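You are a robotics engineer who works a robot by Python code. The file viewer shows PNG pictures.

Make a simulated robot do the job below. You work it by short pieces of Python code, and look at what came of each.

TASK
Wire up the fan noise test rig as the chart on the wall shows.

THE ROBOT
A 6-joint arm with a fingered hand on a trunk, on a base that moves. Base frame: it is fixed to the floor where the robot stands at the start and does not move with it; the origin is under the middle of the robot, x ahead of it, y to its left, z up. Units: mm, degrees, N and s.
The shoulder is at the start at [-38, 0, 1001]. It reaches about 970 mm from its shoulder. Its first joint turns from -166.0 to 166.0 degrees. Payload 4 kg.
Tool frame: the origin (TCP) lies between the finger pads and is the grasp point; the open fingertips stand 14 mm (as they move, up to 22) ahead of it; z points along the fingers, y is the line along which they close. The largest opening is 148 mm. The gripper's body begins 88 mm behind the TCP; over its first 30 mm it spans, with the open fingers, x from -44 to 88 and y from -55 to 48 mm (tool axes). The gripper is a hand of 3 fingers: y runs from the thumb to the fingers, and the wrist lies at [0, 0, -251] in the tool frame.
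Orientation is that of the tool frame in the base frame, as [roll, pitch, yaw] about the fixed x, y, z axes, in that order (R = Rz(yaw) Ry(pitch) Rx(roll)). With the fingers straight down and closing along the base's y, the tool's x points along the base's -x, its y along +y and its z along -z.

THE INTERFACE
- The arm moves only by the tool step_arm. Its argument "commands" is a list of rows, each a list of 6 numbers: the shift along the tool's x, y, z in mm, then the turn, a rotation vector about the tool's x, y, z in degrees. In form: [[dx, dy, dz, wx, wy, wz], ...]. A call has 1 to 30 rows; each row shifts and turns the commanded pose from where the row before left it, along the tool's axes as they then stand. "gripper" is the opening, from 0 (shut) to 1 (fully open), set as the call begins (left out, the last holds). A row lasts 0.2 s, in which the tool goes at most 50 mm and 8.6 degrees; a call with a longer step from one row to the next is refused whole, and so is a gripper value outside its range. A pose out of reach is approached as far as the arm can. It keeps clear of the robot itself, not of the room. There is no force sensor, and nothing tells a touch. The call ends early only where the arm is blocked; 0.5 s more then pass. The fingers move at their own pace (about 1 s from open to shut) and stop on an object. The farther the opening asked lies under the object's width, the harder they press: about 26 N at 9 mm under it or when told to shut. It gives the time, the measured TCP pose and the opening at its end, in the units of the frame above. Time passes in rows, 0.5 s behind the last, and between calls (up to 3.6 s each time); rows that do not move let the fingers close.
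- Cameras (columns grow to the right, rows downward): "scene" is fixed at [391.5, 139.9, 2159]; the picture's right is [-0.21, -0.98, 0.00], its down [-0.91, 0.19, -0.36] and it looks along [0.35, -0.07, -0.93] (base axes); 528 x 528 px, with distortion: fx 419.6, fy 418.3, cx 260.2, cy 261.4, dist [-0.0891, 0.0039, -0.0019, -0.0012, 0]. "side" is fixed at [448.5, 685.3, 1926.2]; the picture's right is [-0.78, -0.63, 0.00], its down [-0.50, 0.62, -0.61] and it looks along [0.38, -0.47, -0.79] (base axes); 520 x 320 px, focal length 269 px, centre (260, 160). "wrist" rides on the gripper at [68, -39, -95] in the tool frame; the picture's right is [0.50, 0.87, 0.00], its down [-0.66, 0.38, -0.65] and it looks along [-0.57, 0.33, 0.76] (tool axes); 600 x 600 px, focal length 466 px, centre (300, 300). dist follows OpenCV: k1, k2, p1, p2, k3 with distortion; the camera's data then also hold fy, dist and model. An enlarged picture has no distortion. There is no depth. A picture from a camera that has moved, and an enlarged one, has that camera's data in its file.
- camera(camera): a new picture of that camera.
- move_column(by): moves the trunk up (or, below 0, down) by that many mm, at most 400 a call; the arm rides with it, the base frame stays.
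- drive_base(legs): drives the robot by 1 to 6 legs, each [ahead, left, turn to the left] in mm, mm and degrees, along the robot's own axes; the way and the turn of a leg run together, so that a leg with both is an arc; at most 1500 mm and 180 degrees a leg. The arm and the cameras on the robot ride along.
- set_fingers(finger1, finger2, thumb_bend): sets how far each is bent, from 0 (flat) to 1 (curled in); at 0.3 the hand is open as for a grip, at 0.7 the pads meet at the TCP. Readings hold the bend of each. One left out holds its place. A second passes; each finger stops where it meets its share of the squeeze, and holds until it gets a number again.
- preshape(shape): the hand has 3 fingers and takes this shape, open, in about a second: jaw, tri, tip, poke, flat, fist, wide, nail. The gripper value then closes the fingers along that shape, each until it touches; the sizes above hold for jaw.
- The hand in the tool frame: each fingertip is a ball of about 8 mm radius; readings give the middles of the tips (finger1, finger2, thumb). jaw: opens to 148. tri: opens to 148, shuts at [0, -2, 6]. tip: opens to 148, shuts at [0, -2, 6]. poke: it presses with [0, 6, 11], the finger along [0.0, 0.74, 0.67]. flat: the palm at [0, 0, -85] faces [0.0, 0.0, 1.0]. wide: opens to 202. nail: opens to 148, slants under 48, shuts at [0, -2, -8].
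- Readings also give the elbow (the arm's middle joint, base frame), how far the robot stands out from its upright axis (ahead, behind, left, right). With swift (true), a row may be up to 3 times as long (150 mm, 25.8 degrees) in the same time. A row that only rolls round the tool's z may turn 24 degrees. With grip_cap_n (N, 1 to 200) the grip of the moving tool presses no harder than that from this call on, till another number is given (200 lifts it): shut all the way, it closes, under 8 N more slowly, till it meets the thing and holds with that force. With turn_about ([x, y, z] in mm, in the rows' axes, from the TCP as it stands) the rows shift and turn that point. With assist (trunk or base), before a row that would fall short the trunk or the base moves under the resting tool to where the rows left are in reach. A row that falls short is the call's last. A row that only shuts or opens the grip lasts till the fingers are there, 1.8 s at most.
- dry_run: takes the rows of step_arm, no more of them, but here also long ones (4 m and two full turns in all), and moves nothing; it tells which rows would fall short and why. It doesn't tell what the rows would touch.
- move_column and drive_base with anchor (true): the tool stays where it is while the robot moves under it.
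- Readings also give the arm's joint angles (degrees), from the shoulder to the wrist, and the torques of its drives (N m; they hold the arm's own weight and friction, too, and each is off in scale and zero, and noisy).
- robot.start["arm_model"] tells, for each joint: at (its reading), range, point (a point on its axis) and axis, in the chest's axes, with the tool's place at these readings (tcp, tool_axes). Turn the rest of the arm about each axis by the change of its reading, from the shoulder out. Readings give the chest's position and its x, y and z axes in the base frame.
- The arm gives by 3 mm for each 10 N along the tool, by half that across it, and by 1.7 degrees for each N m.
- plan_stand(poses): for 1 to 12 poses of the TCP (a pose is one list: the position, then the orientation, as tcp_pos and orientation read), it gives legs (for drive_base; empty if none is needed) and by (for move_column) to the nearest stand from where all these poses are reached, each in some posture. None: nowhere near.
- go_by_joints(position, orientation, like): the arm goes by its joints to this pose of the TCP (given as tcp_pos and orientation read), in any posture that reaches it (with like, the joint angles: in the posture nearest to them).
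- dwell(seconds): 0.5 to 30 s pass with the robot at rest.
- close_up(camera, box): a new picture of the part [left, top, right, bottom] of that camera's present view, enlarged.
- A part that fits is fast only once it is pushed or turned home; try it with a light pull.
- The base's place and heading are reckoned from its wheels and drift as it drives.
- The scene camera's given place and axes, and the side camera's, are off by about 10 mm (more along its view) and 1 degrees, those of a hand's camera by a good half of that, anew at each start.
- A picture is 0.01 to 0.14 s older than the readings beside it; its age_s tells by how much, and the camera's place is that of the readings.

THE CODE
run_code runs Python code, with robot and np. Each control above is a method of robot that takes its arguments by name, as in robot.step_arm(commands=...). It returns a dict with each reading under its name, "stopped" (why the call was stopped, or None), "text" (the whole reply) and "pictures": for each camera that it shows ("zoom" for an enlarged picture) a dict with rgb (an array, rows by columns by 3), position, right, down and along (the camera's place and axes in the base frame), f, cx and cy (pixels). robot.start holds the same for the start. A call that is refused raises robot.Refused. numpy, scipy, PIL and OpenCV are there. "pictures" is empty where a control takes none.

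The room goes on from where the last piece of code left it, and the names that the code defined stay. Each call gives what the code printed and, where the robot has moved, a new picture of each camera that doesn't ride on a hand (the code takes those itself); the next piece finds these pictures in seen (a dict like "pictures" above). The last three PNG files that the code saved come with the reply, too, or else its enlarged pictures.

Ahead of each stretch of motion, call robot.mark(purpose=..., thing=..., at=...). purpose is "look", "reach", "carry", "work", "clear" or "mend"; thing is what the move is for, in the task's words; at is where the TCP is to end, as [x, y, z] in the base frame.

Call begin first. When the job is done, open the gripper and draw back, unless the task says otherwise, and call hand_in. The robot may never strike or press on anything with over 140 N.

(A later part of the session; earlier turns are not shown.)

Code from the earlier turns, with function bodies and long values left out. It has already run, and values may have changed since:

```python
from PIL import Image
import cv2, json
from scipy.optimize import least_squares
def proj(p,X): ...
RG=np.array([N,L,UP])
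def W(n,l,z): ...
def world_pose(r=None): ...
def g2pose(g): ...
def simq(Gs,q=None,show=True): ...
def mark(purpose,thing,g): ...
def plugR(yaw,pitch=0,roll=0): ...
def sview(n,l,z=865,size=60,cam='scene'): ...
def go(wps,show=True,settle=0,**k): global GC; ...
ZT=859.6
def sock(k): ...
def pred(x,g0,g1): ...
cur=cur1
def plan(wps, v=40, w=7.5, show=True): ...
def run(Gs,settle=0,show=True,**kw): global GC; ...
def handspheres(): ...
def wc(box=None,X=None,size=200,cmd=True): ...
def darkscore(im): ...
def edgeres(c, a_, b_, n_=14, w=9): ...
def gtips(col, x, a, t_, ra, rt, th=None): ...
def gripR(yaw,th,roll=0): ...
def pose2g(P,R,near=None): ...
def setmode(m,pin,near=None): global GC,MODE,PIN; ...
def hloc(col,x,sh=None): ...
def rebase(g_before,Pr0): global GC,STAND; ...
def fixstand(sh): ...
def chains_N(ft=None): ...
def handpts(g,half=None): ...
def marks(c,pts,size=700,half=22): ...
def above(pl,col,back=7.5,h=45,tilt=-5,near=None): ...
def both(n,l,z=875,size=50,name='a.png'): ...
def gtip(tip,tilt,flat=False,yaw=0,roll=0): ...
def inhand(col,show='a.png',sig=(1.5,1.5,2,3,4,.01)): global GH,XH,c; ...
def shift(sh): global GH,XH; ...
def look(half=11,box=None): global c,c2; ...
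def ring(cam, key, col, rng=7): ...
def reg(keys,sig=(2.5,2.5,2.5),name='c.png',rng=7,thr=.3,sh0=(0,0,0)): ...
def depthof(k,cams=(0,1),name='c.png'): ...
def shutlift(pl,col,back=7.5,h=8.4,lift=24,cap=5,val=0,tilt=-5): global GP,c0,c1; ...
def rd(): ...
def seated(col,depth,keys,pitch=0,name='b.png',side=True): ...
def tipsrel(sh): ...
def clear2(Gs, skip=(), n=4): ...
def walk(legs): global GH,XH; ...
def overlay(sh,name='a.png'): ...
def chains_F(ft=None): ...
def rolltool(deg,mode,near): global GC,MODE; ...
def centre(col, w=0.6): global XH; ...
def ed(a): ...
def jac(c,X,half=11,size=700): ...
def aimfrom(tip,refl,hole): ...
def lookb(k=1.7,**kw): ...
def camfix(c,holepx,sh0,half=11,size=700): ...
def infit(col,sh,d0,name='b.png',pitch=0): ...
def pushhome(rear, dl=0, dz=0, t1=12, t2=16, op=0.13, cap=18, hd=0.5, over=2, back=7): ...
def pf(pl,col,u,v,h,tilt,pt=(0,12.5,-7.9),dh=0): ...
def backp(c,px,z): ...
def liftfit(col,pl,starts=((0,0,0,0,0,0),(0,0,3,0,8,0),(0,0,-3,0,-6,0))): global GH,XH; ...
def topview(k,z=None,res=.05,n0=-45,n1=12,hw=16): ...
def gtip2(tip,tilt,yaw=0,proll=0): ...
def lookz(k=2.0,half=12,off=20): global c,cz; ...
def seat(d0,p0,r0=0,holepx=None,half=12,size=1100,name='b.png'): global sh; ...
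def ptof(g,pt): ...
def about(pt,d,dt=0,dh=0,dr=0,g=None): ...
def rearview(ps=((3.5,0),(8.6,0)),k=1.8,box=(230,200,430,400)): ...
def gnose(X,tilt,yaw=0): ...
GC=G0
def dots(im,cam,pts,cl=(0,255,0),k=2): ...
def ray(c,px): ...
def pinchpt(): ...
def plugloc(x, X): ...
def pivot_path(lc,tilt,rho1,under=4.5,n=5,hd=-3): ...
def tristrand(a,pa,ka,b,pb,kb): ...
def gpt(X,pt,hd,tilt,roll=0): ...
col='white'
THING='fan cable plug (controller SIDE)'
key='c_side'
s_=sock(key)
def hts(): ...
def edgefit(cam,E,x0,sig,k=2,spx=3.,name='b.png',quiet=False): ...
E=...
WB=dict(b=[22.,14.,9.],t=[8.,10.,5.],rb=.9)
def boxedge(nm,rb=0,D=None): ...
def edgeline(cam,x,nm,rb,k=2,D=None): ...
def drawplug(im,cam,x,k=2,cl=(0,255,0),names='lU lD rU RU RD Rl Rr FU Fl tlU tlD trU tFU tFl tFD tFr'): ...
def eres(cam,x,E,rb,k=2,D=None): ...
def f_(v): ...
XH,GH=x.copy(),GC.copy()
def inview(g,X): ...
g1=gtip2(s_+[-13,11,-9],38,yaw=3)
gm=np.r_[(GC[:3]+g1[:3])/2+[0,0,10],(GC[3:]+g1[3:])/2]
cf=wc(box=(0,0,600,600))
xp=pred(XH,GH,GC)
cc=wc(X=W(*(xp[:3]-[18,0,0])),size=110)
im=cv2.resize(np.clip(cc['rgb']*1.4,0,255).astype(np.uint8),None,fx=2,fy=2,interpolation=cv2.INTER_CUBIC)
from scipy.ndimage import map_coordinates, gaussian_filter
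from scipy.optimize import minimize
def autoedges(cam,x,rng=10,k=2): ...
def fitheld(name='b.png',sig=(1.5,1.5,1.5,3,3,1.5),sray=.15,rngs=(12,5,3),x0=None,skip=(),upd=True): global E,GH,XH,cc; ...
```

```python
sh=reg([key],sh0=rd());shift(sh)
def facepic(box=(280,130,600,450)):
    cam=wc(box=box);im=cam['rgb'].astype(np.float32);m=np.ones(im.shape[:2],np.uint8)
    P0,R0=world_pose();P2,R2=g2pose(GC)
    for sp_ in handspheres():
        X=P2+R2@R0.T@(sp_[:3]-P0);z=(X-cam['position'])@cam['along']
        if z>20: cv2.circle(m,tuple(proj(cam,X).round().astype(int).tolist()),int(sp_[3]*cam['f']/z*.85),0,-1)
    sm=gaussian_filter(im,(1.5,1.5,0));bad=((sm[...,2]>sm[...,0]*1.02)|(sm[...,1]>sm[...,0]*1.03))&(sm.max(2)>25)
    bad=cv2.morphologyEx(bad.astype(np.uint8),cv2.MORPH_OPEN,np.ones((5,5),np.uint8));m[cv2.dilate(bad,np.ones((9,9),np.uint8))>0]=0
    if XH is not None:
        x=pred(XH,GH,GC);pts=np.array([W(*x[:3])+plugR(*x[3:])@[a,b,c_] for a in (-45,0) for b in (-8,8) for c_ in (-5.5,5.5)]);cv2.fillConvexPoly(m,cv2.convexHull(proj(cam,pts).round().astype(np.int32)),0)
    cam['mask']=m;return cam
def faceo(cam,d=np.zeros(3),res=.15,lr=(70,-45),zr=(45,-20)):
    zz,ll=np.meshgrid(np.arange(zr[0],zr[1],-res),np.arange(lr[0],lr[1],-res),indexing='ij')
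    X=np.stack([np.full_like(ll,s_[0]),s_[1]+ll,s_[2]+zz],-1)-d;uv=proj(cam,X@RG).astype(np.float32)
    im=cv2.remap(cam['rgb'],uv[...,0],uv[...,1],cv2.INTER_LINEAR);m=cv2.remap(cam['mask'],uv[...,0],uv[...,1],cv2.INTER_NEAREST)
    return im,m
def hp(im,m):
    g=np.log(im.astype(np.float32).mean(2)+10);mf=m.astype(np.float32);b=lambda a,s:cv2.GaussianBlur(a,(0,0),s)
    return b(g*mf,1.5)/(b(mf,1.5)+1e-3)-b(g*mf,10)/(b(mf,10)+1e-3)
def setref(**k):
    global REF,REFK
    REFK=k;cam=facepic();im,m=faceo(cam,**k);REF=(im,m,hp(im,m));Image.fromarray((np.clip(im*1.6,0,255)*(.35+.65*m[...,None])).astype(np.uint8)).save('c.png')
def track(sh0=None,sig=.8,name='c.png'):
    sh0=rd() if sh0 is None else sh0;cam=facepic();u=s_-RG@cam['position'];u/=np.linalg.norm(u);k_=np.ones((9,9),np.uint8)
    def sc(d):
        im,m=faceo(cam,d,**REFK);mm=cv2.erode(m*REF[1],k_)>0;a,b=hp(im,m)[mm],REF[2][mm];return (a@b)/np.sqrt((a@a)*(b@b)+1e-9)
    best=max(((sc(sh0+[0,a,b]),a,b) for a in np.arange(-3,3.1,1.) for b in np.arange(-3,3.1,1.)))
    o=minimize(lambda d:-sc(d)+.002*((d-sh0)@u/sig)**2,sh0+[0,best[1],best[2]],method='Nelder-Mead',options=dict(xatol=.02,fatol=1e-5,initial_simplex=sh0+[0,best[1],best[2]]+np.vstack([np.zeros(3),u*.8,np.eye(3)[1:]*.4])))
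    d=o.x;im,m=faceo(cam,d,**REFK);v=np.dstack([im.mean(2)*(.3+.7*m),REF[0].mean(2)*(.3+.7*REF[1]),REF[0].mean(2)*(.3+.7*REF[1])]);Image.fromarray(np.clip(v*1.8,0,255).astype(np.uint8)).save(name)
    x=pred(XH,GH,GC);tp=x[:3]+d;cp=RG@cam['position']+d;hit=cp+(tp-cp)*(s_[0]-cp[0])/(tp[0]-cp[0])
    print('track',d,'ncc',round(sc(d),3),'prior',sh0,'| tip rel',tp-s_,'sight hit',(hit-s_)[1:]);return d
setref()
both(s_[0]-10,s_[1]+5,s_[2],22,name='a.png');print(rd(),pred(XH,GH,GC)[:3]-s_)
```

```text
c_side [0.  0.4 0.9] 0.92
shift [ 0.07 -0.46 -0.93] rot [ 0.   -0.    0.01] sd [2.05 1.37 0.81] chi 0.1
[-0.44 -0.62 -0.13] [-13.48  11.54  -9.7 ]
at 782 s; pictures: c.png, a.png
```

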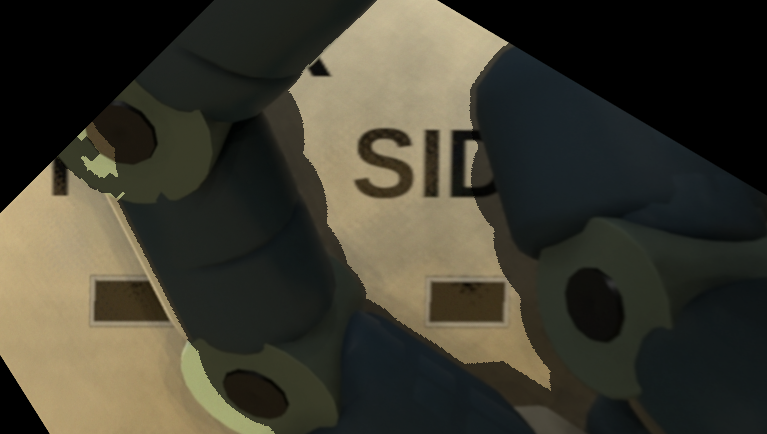

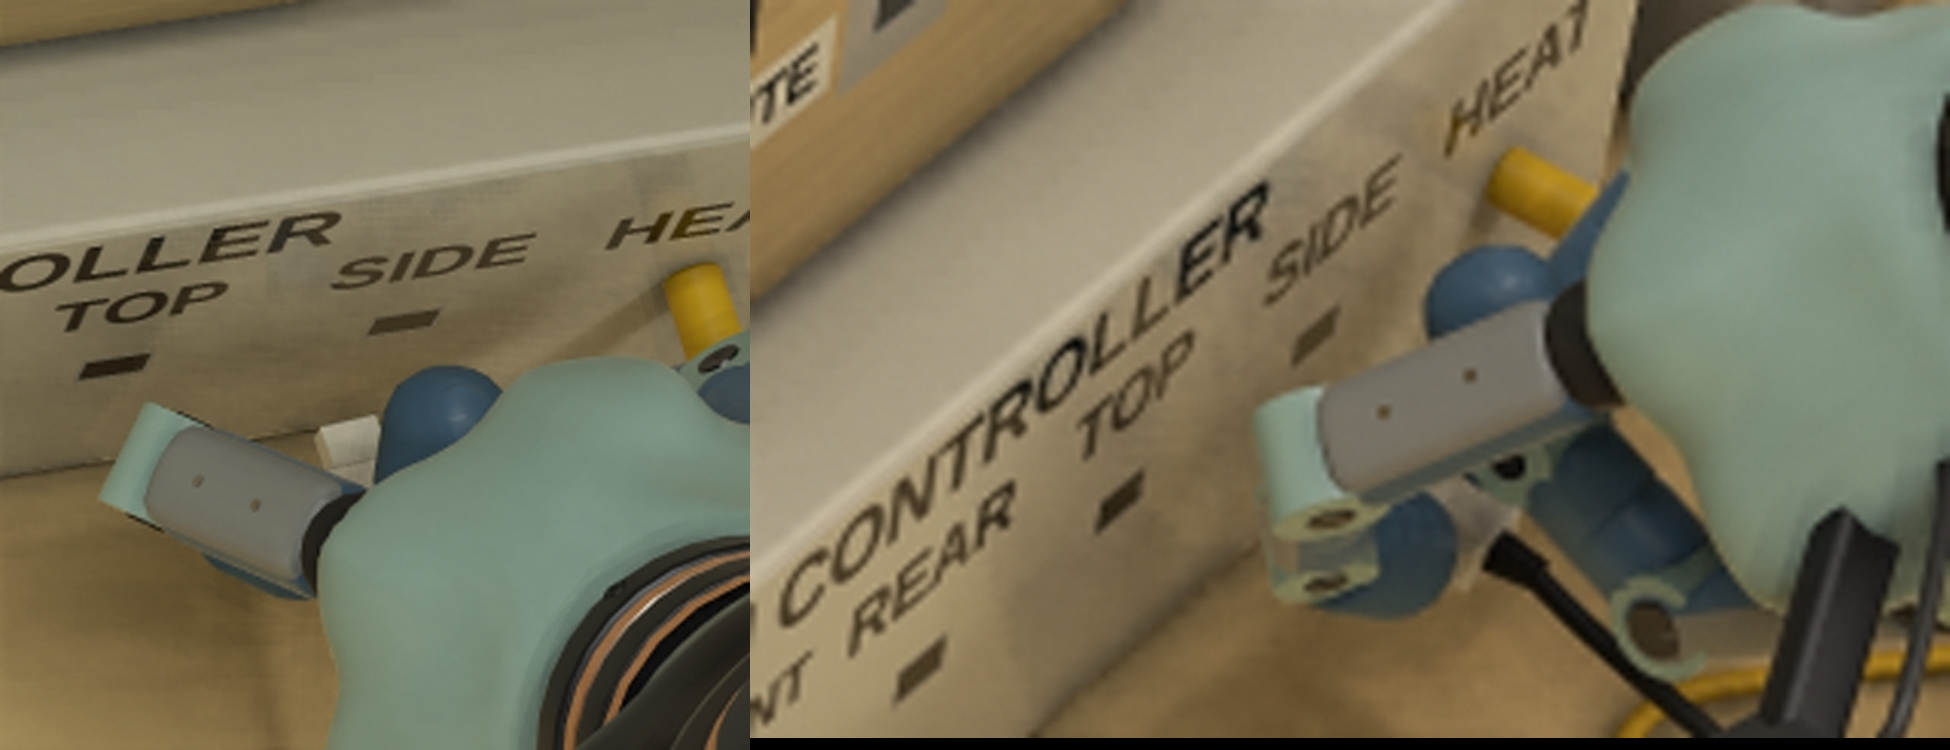

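```python
def holeoff(cam,k=None):
    # image offset (px) of the dark hole from where the model puts it
    k=k or key;s=sock(k);g=cam['rgb'].astype(float).mean(2)
    poly=proj(cam,np.array([W(*(s+[0,a*5.5,b*3])) for a,b in ((1,1),(-1,1),(-1,-1),(1,-1))]));c0=poly.mean(0)
    M=np.zeros((g.shape[0]*4,g.shape[1]*4),np.uint8);cv2.fillConvexPoly(M,((poly+.5)*4-.5).round().astype(np.int32),255);M=cv2.resize(M,g.shape[::-1],interpolation=cv2.INTER_AREA)/255.
    a,b=(poly.min(0)-6).astype(int),(poly.max(0)+7).astype(int);T_=gaussian_filter(M,1.2)[a[1]:b[1],a[0]:b[0]].astype(np.float32)
    I=-g[a[1]-10:b[1]+10,a[0]-10:b[0]+10].astype(np.float32);f4=lambda z:cv2.resize(z,None,fx=5,fy=5,interpolation=cv2.INTER_CUBIC)
    r=cv2.matchTemplate(f4(I),f4(T_),cv2.TM_CCOEFF_NORMED);i,j=np.unravel_index(r.argmax(),r.shape);return np.array([j/5-10,i/5-10]),r.max()
HOFF={}
def scam(k=None,cam='scene'):
    k=k or key;s=sock(k);c_=sview(s[0]-8,s[1],s[2],14,cam)
    if (k,cam) not in HOFF: HOFF[k,cam]=holeoff(c_,k)[0];print('hole offset',holeoff(c_,k))
    c_['cx']+=HOFF[k,cam][0];c_['cy']+=HOFF[k,cam][1];return c_
def stip(x=None,name='a.png',k=5,half=110,search=True):
    x=pred(XH,GH,GC) if x is None else x;c_=scam();wc_=wc();u=x[:3]-RG@wc_['position'];u/=np.linalg.norm(u)
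    im=gaussian_filter(c_['rgb'].astype(float),(.7,.7,0));best=[]
    for t_ in np.arange(-4,4.01,.1):
        xx=x+np.r_[u*t_,0,0,0];sc=0
        for nm,t0,t1 in (('tFU',.4,.95),('tlD',.45,.95),('tFl',.1,.9)):
            a,b=edgeline(c_,xx,nm,0,1);d=(b-a)/np.linalg.norm(b-a);nv=np.array([-d[1],d[0]]);nv*=np.sign(nv@((a+b)/2-proj(c_,W(*xx[:3])+plugR(*xx[3:])@[-4,0,0])));p=a+np.linspace(t0,t1,10)[:,None]*(b-a)
            f=lambda q:map_coordinates(im[...,2],[q[:,1],q[:,0]],order=1,mode='nearest');sc+=(f(p-nv*1.2)-f(p+nv*1.2)).mean()
        best.append((sc,t_))
    sc,t_=max(best);t_=t_ if search else 0;xx=x+np.r_[u*t_,0,0,0];ctr=proj(c_,W(*((s_+x[:3])/2-[3,0,0]))).astype(int)
    big=cv2.resize(np.clip(c_['rgb']*1.25,0,255).astype(np.uint8),None,fx=k,fy=k,interpolation=cv2.INTER_CUBIC);raw=big.copy();drawplug(big,c_,xx,k,names='tlU tlD tFU tFl trU FU Fl')
    poly=proj(c_,np.array([W(*(s_+[0,a*5.5,b*3])) for a,b in ((1,1),(-1,1),(-1,-1),(1,-1))]))*k+(k-1)/2;cv2.polylines(big,[poly.round().astype(np.int32)],True,(255,0,0),1,cv2.LINE_AA)
    hh=80;sl=(slice((ctr[1]-half)*k,(ctr[1]+half)*k),slice((ctr[0]-hh)*k,(ctr[0]+hh)*k));Image.fromarray(np.hstack([raw[sl],big[sl]])).save(name)
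    print('along ray',round(t_,1),'score',round(sc),'tip rel',xx[:3]-s_);return u*t_
d=stip()
```

```text
hole offset (array([0. , 0.2]), np.float32(0.9678177))
along ray 1.1 score 114 tip rel [-12.6   11.   -10.09]
at 782 s; pictures: a.png
```

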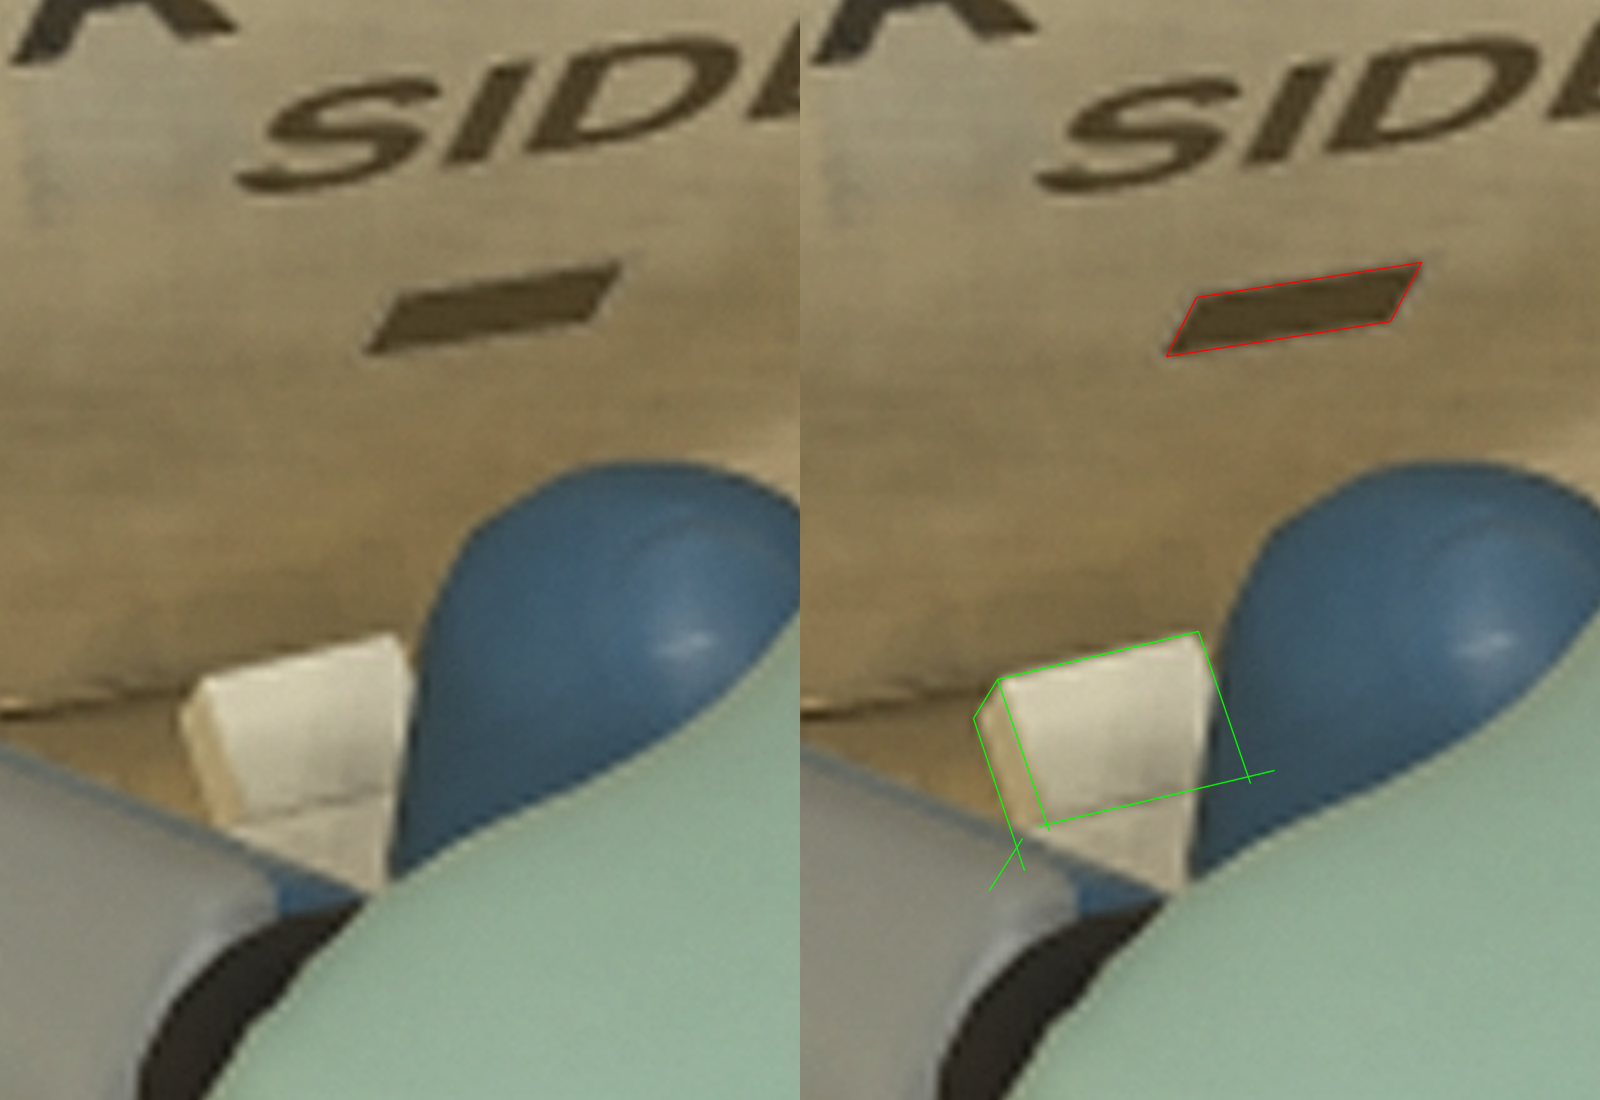

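```python
WB['t']=[8.,9.6,5.]
shift(d);sh=reg([key],sh0=(0,0,0),sig=(.5,.5,.5));shift(sh);setref();RD0=rd()
g=gtip2(s_+[-1.6,0,0],38.5,yaw=2.5);print(g,pred(XH,GH,g))
gm=gtip2(s_+[-6,1.5,-1],38.3,yaw=3)
go([gm,g],cmd=True,v=6)
x=fitheld();d=track(rd()-RD0);shift(d);RD0=rd();d=stip()
```

```text
c_side [ 0.   0.  -0.2] 0.94
shift [ 0.03 -0.02  0.15] rot [-0.01 -0.02 -0.  ] sd [0.46 0.4  0.37] chi 0.1
[ 962.53 -327.55  905.56   -2.7    38.5     4.04] [ 982.78 -328.47  899.66    2.5     5.47    0.  ]
t 783.6 g [ 960.76 -329.44  905.5    -3.03   38.      3.4 ] err [-1.77 -1.89 -0.06 -0.33 -0.5  -0.64] q [ 31.1  23.5  79.6  42.2  38.3 -51.7] tips [[12.5, 2.8, -8.3], [-12.7, 7.1, -8.1]]
held [ 983.12 -328.86  899.21    1.52    4.69   -6.89] d [ 0.34 -0.39 -0.45 -0.98 -0.78 -6.89] rms 2.1 {'lD': 2, 'RD': 3, 'Rr': 3, 'rU': 5, 'FU': 2, 'trU': 4} fingers [[6.6, 13.9, 8.2], [8.3, -11.5, 5.7]]
track [-0.11  0.24 -0.  ] ncc 0.876 prior [-0.32  0.16 -0.37] | tip rel [-1.38 -0.15 -0.45] sight hit [-1.03 -1.09]
along ray 0.6 score 90 tip rel [-0.91 -0.45 -0.67]
at 784 s; pictures: scene, side, b.png, c.png, a.png
```

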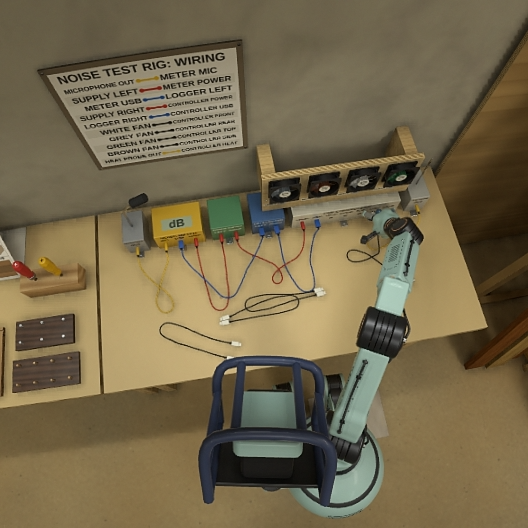

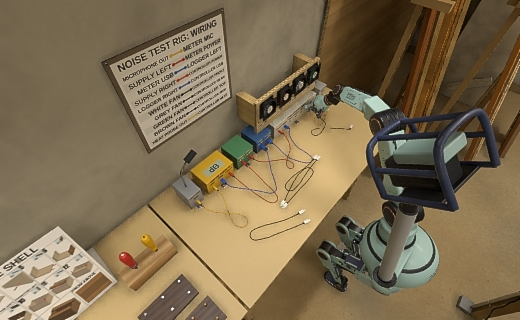

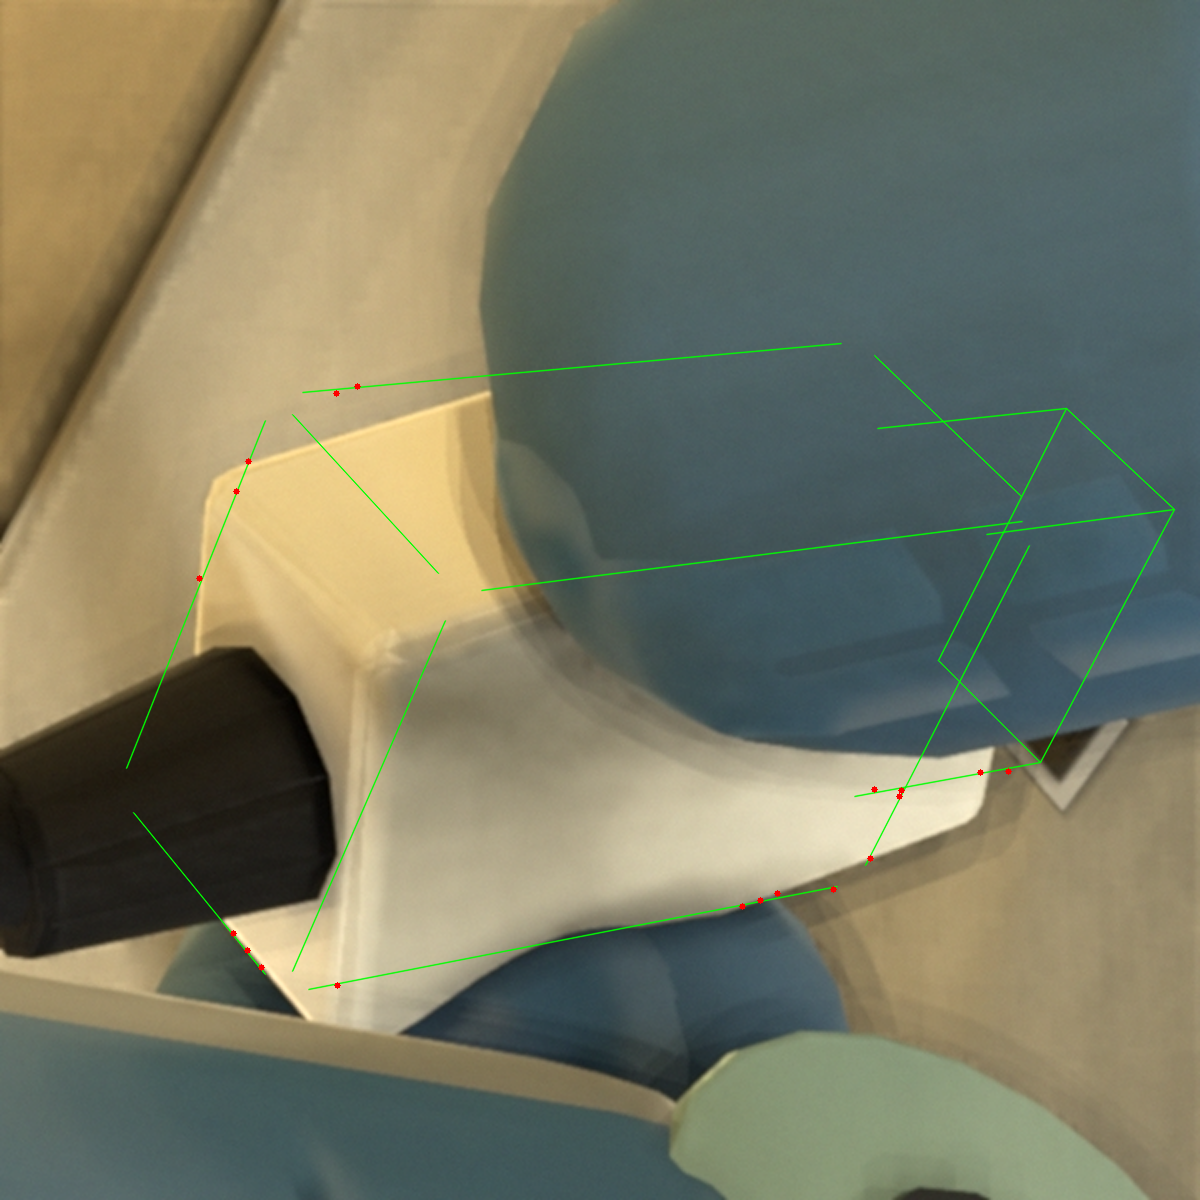

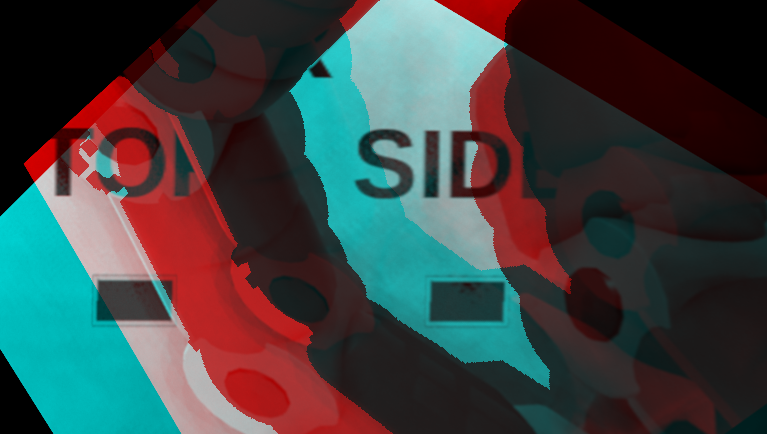

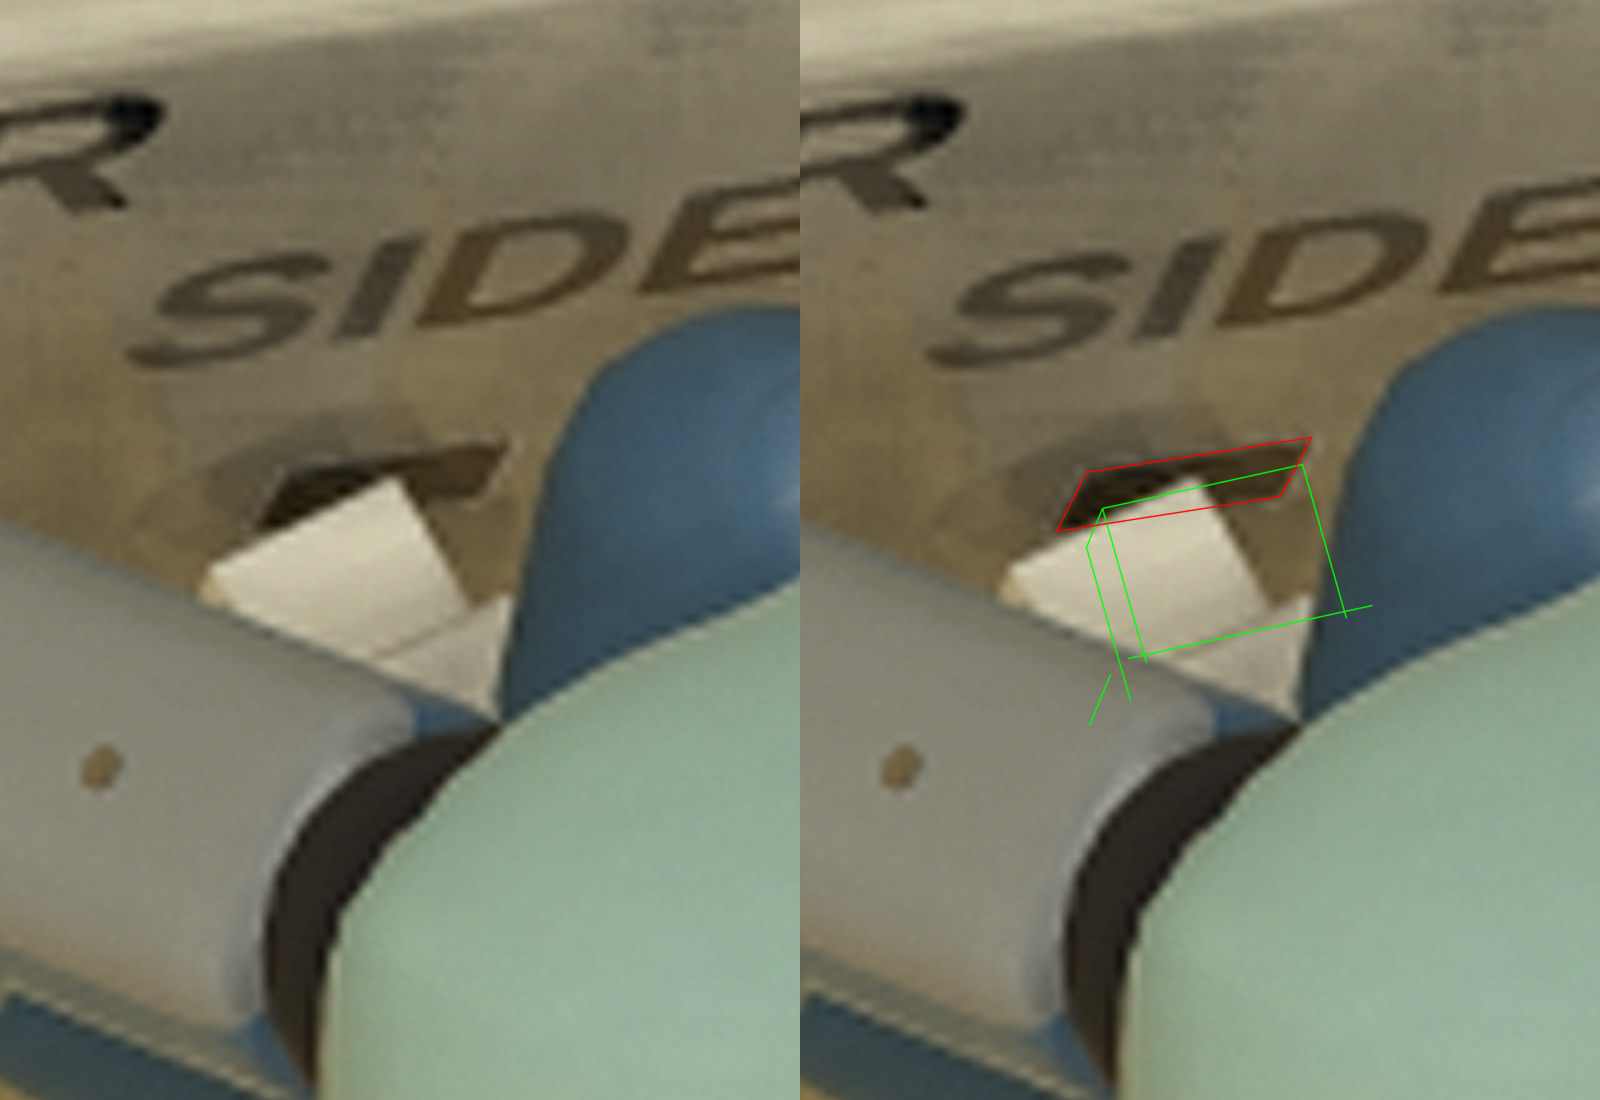

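```python
def rotabout(x,dy=0,dp=0,dr=0,p=(-23,0,4)):
    c_=x[:3]+RG@plugR(*x[3:])@p;a=x[3:]+[dy,dp,dr];return np.r_[c_-RG@plugR(*a)@p,a]
xb=pred(XH,GH,GC);xb[5]=0
x=fitheld(x0=rotabout(xb,13,0,-5),sig=(2,2,2,5,5,5),rngs=(25,12,6,3),sray=.5);d=stip()
```

```text
held [ 981.88 -322.71  900.54   16.83    5.9   -12.45] d [-0.48  1.04  1.32  2.31  1.21 -7.45] rms 0.9 {'lD': 10, 'RD': 5, 'Rr': 7, 'rU': 7, 'FU': 2} fingers [[10.7, 13.0, 8.2], [5.6, -11.7, 4.0]]
along ray -0.1 score 76 tip rel [-2.58  5.81  0.92]
at 784 s; pictures: b.png, a.png
```

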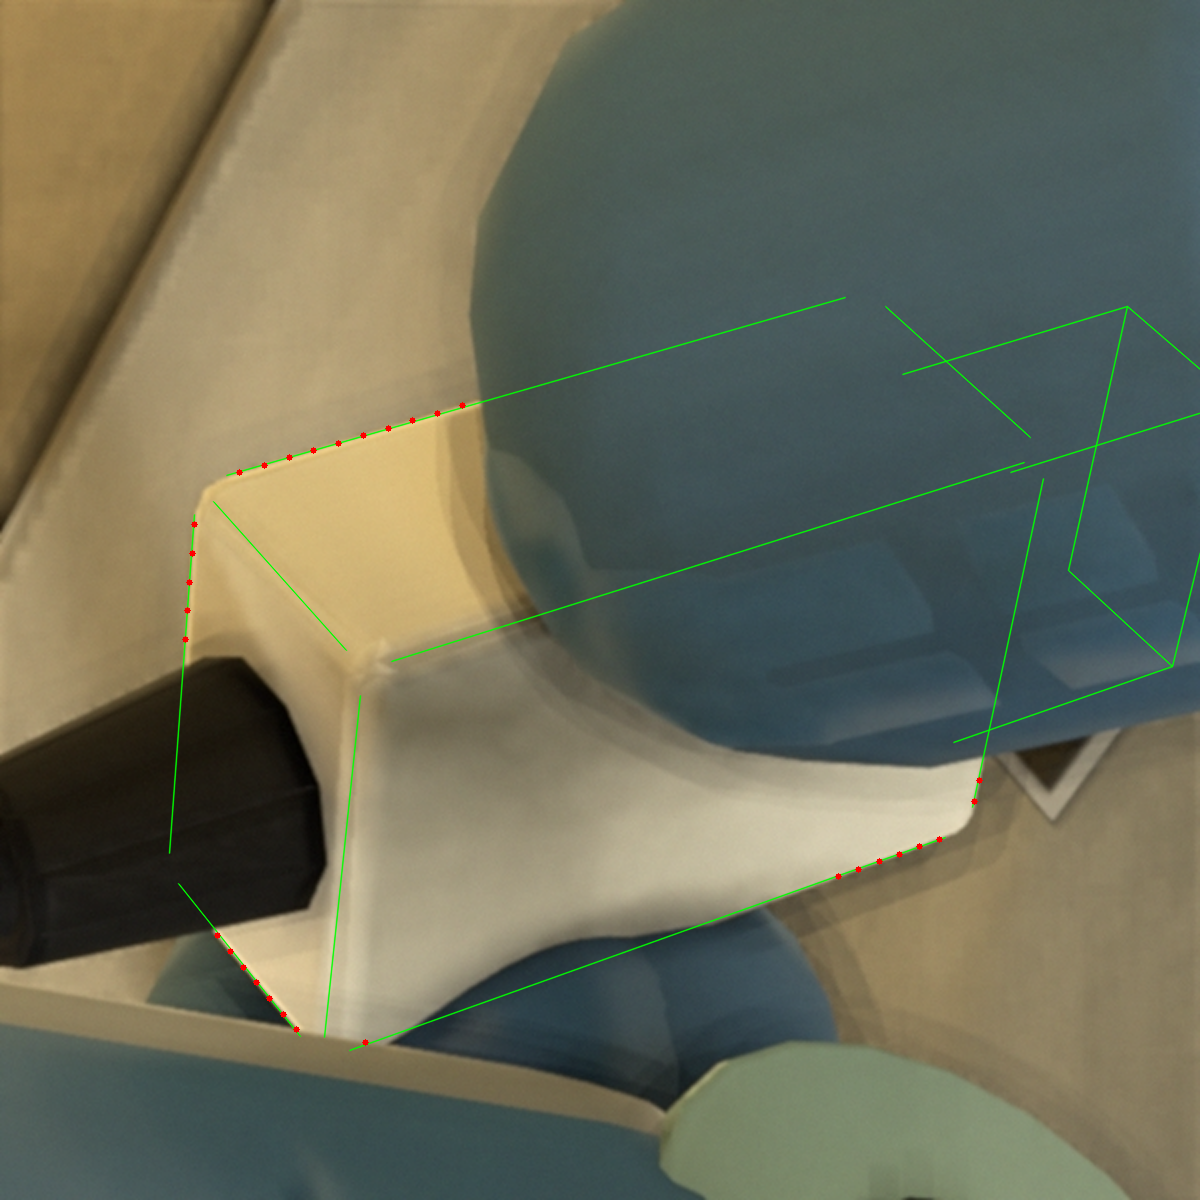

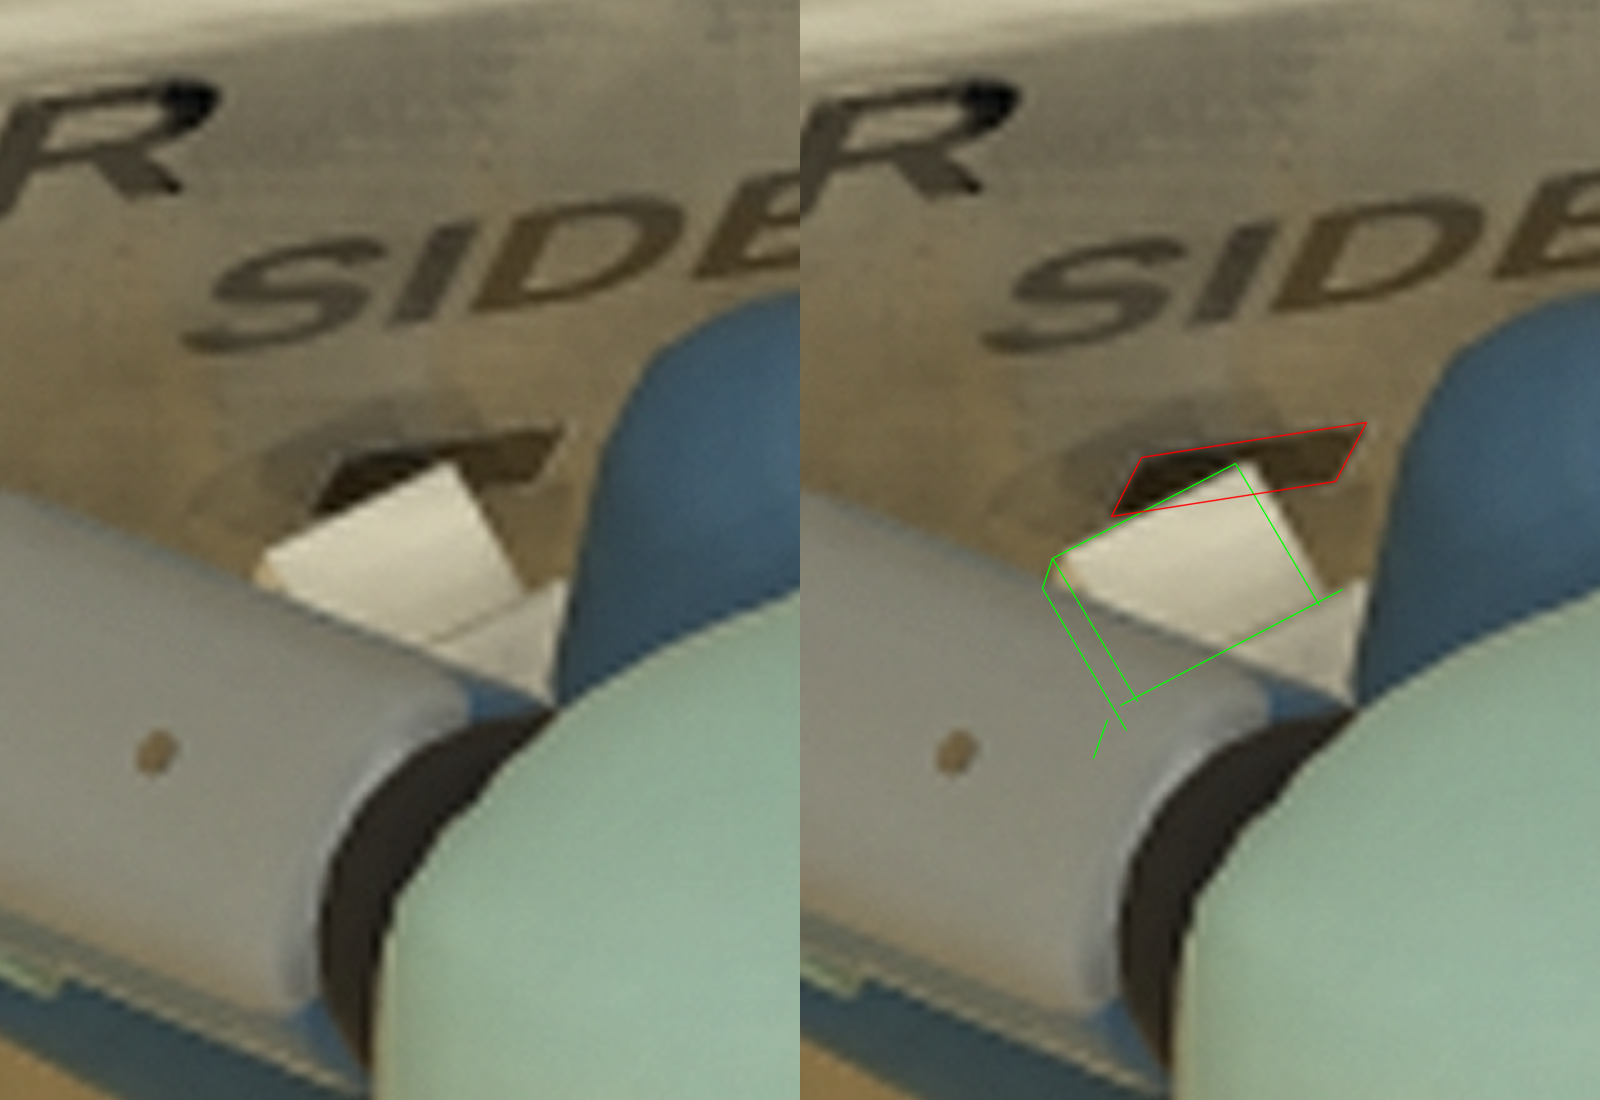

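```python
mark('mend',THING,GC+[-3,-2,0,0,0,0])
go([GC+[-3,-2,0,0,0,0]],cmd=True,v=4,grip_cap_n=12,settle=2);print(cur['fingertips'])
x=fitheld(sig=(2,2,2,5,5,5),rngs=(25,12,6,3),sray=.3);d=track(rd()-RD0);shift(d);RD0=rd();d=stip()
```

```text
t 784.5 g [ 957.33 -330.83  905.5    -3.03   38.      3.4 ] err [-2.08 -1.52 -0.05 -0.33 -0.5  -0.64] q [ 31.4  23.2  80.2  42.7  38.3 -52.5] tips [[12.0, 0.5, -8.9], [-12.4, 8.0, -9.0]]
[[12.0, 0.5, -8.9], [-12.4, 8.0, -9.0], [0.5, 27.6, -40.8]]
held [ 978.21 -324.17  900.76   16.76    5.32  -18.6 ] d [-0.67  0.53  0.22 -0.07 -0.58 -6.15] rms 0.5 {'lD': 10, 'RD': 5, 'Rr': 8, 'rU': 9, 'FU': 3} fingers [[8.8, 12.1, 8.2], [6.3, -12.9, 3.3]]
track [-0.43  0.59 -0.1 ] ncc 0.873 prior [-0.43  0.61  0.  ] | tip rel [-6.61  4.89  1.01] sight hit [ 0.98 -2.02]
along ray 0.6 score 76 tip rel [-6.13  4.61  0.79]
at 785 s; pictures: scene, side, b.png, c.png, a.png
```

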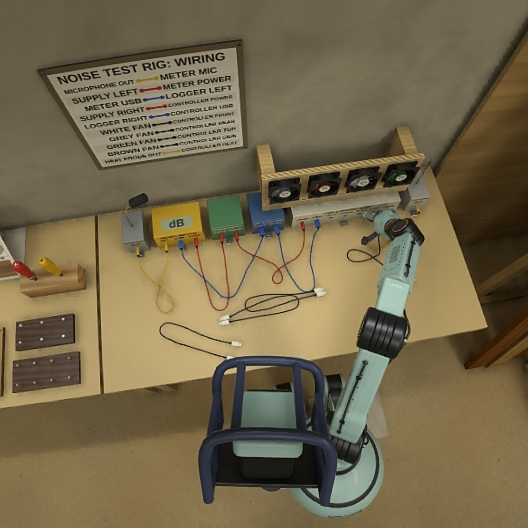

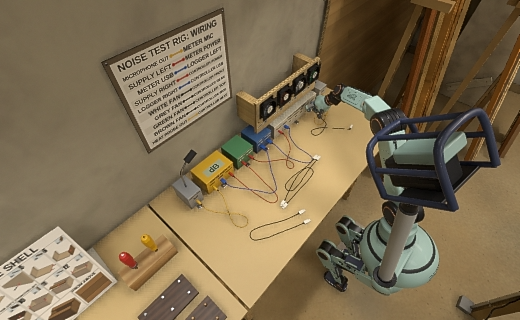

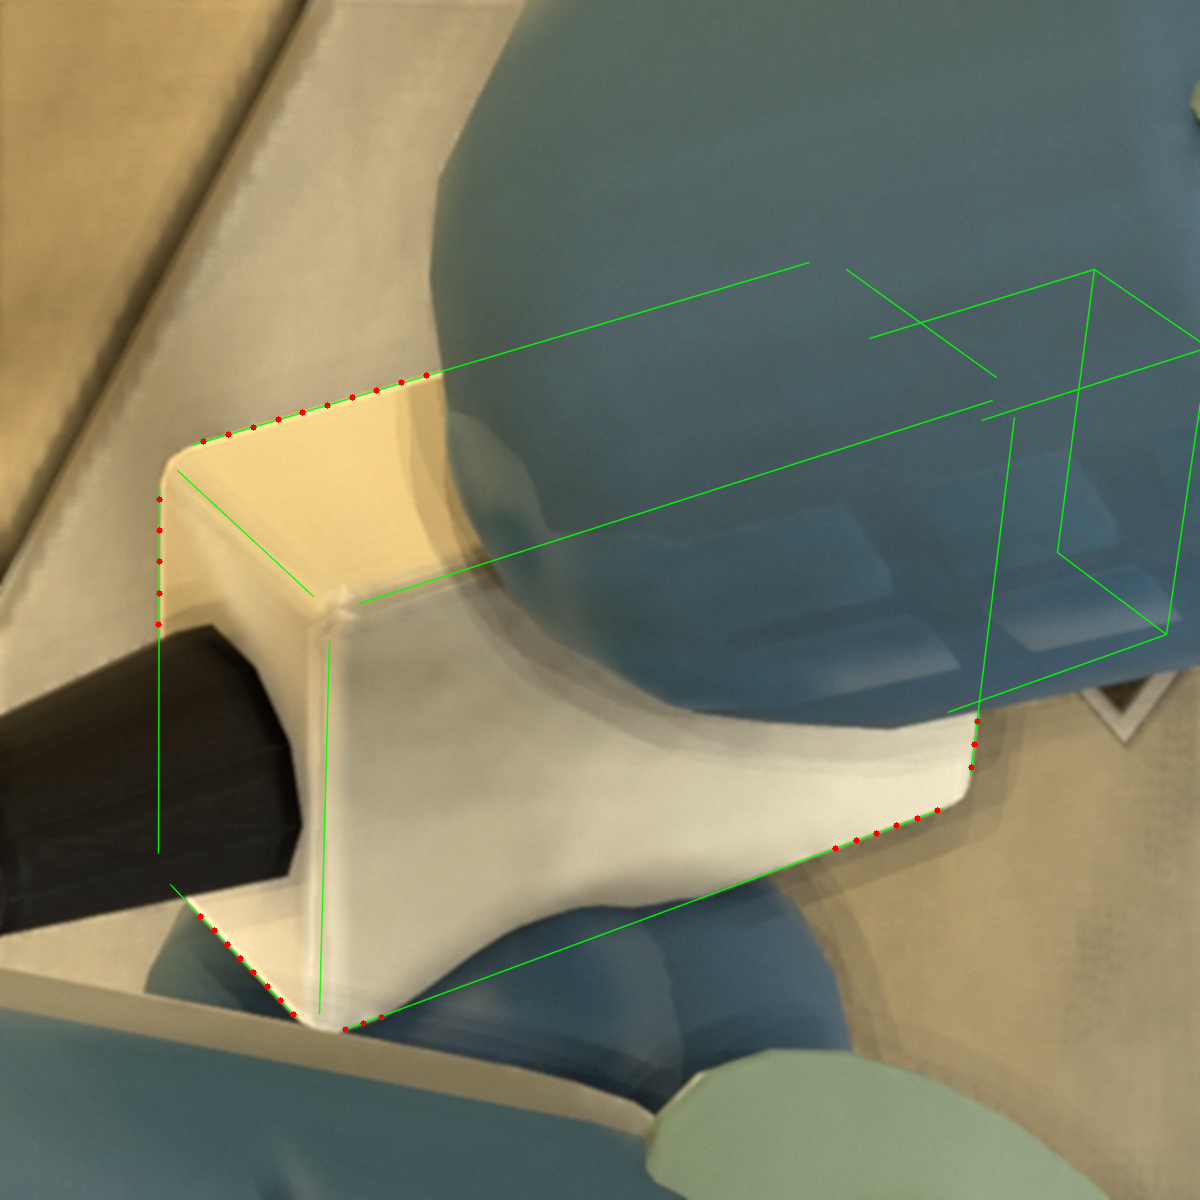

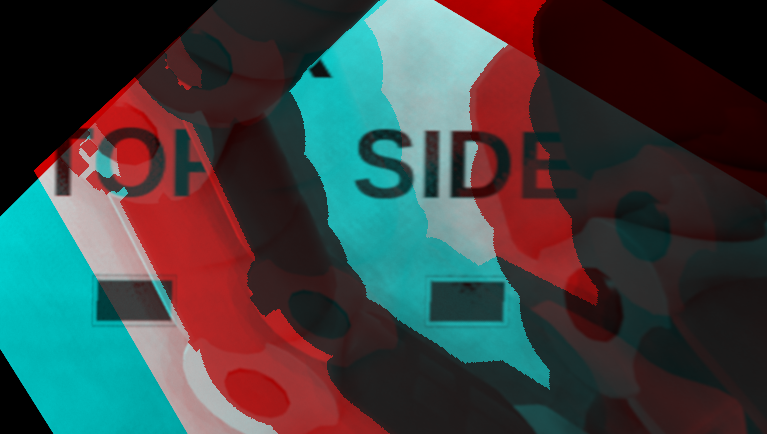

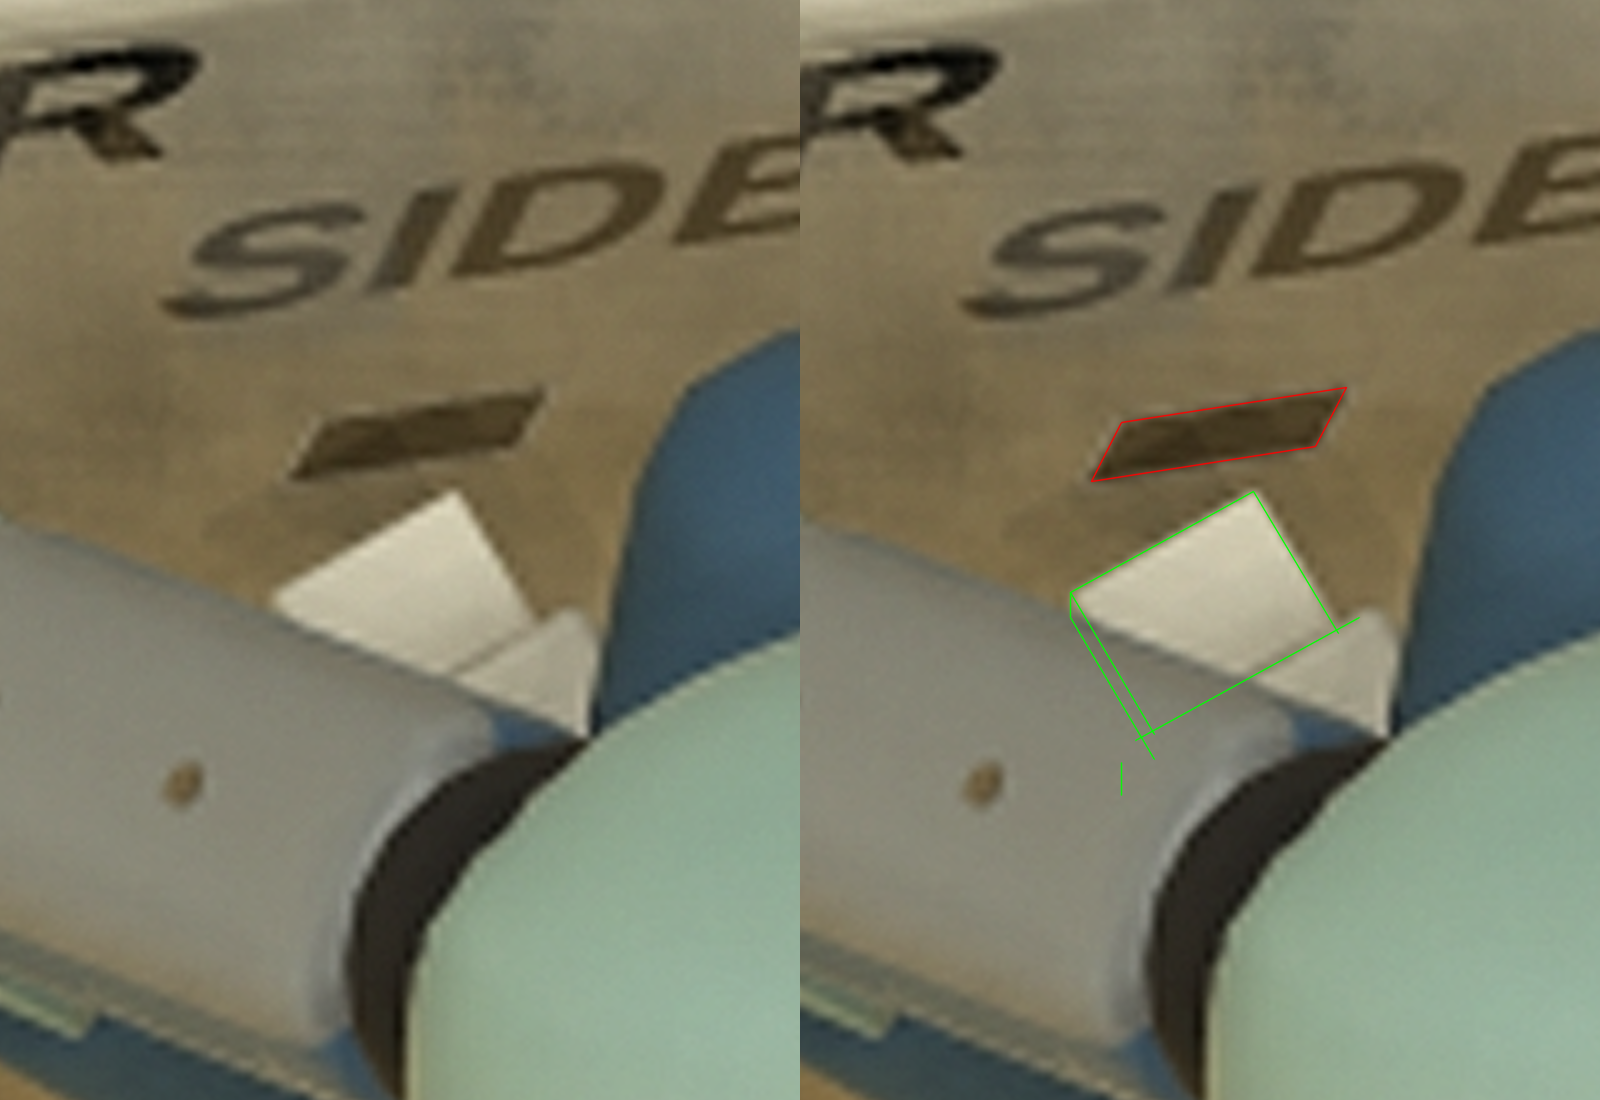

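```python
gD=gtip(np.array([915,-245,ZT+5.5]),10,yaw=6,roll=8);print(gD,pred(XH,GH,gD))
gm=np.r_[GC[0]-34,GC[1]+40,GC[2]-8,(GC[3:]+gD[3:])/2+[0,4,0]]
Gs,ok=plan([gm,gD],v=28,w=8);print(clear2(Gs));simq(Gs)
if ok and clear2(Gs)[0][0]>2:
    mark('mend',THING,gD);run(Gs);print(cur['fingertips'])
    c=wc();Image.fromarray(c['rgb']).save('b.png')
```

```text
[ 899.55 -247.75  877.6   -18.33   10.      8.  ] [ 915.   -245.    865.1     6.    -19.66   -4.42]
7 rows 1 0 every row is in reach []
[(8.2, 'table', 'f2tip'), (10.5, 'table', 'f1tip'), (15.5, 'c_heat', 'f2dip'), (21.2, 'device', 'f2dip')]
n 7 end q [ 23.  22.  77.  16.  60. -10.] min [ 23.  19.  77.  16.  38. -49.] max [ 31.  22.  84.  41.  60. -10.] step [ 2.  2.  3.  7.  7. 11.] err 0.0
t 786.2 g [ 898.5  -250.31  877.19  -18.63    9.8     7.2 ] err [-1.05 -2.56 -0.41 -0.3  -0.2  -0.8 ] q [22.8 22.6 76.  14.7 60.6 -9.1] tips [[12.0, 0.5, -8.9], [-12.4, 8.0, -9.0]]
[[12.0, 0.5, -8.9], [-12.4, 8.0, -9.0], [0.5, 27.6, -40.8]]
at 786 s; pictures: scene, side, b.png
```

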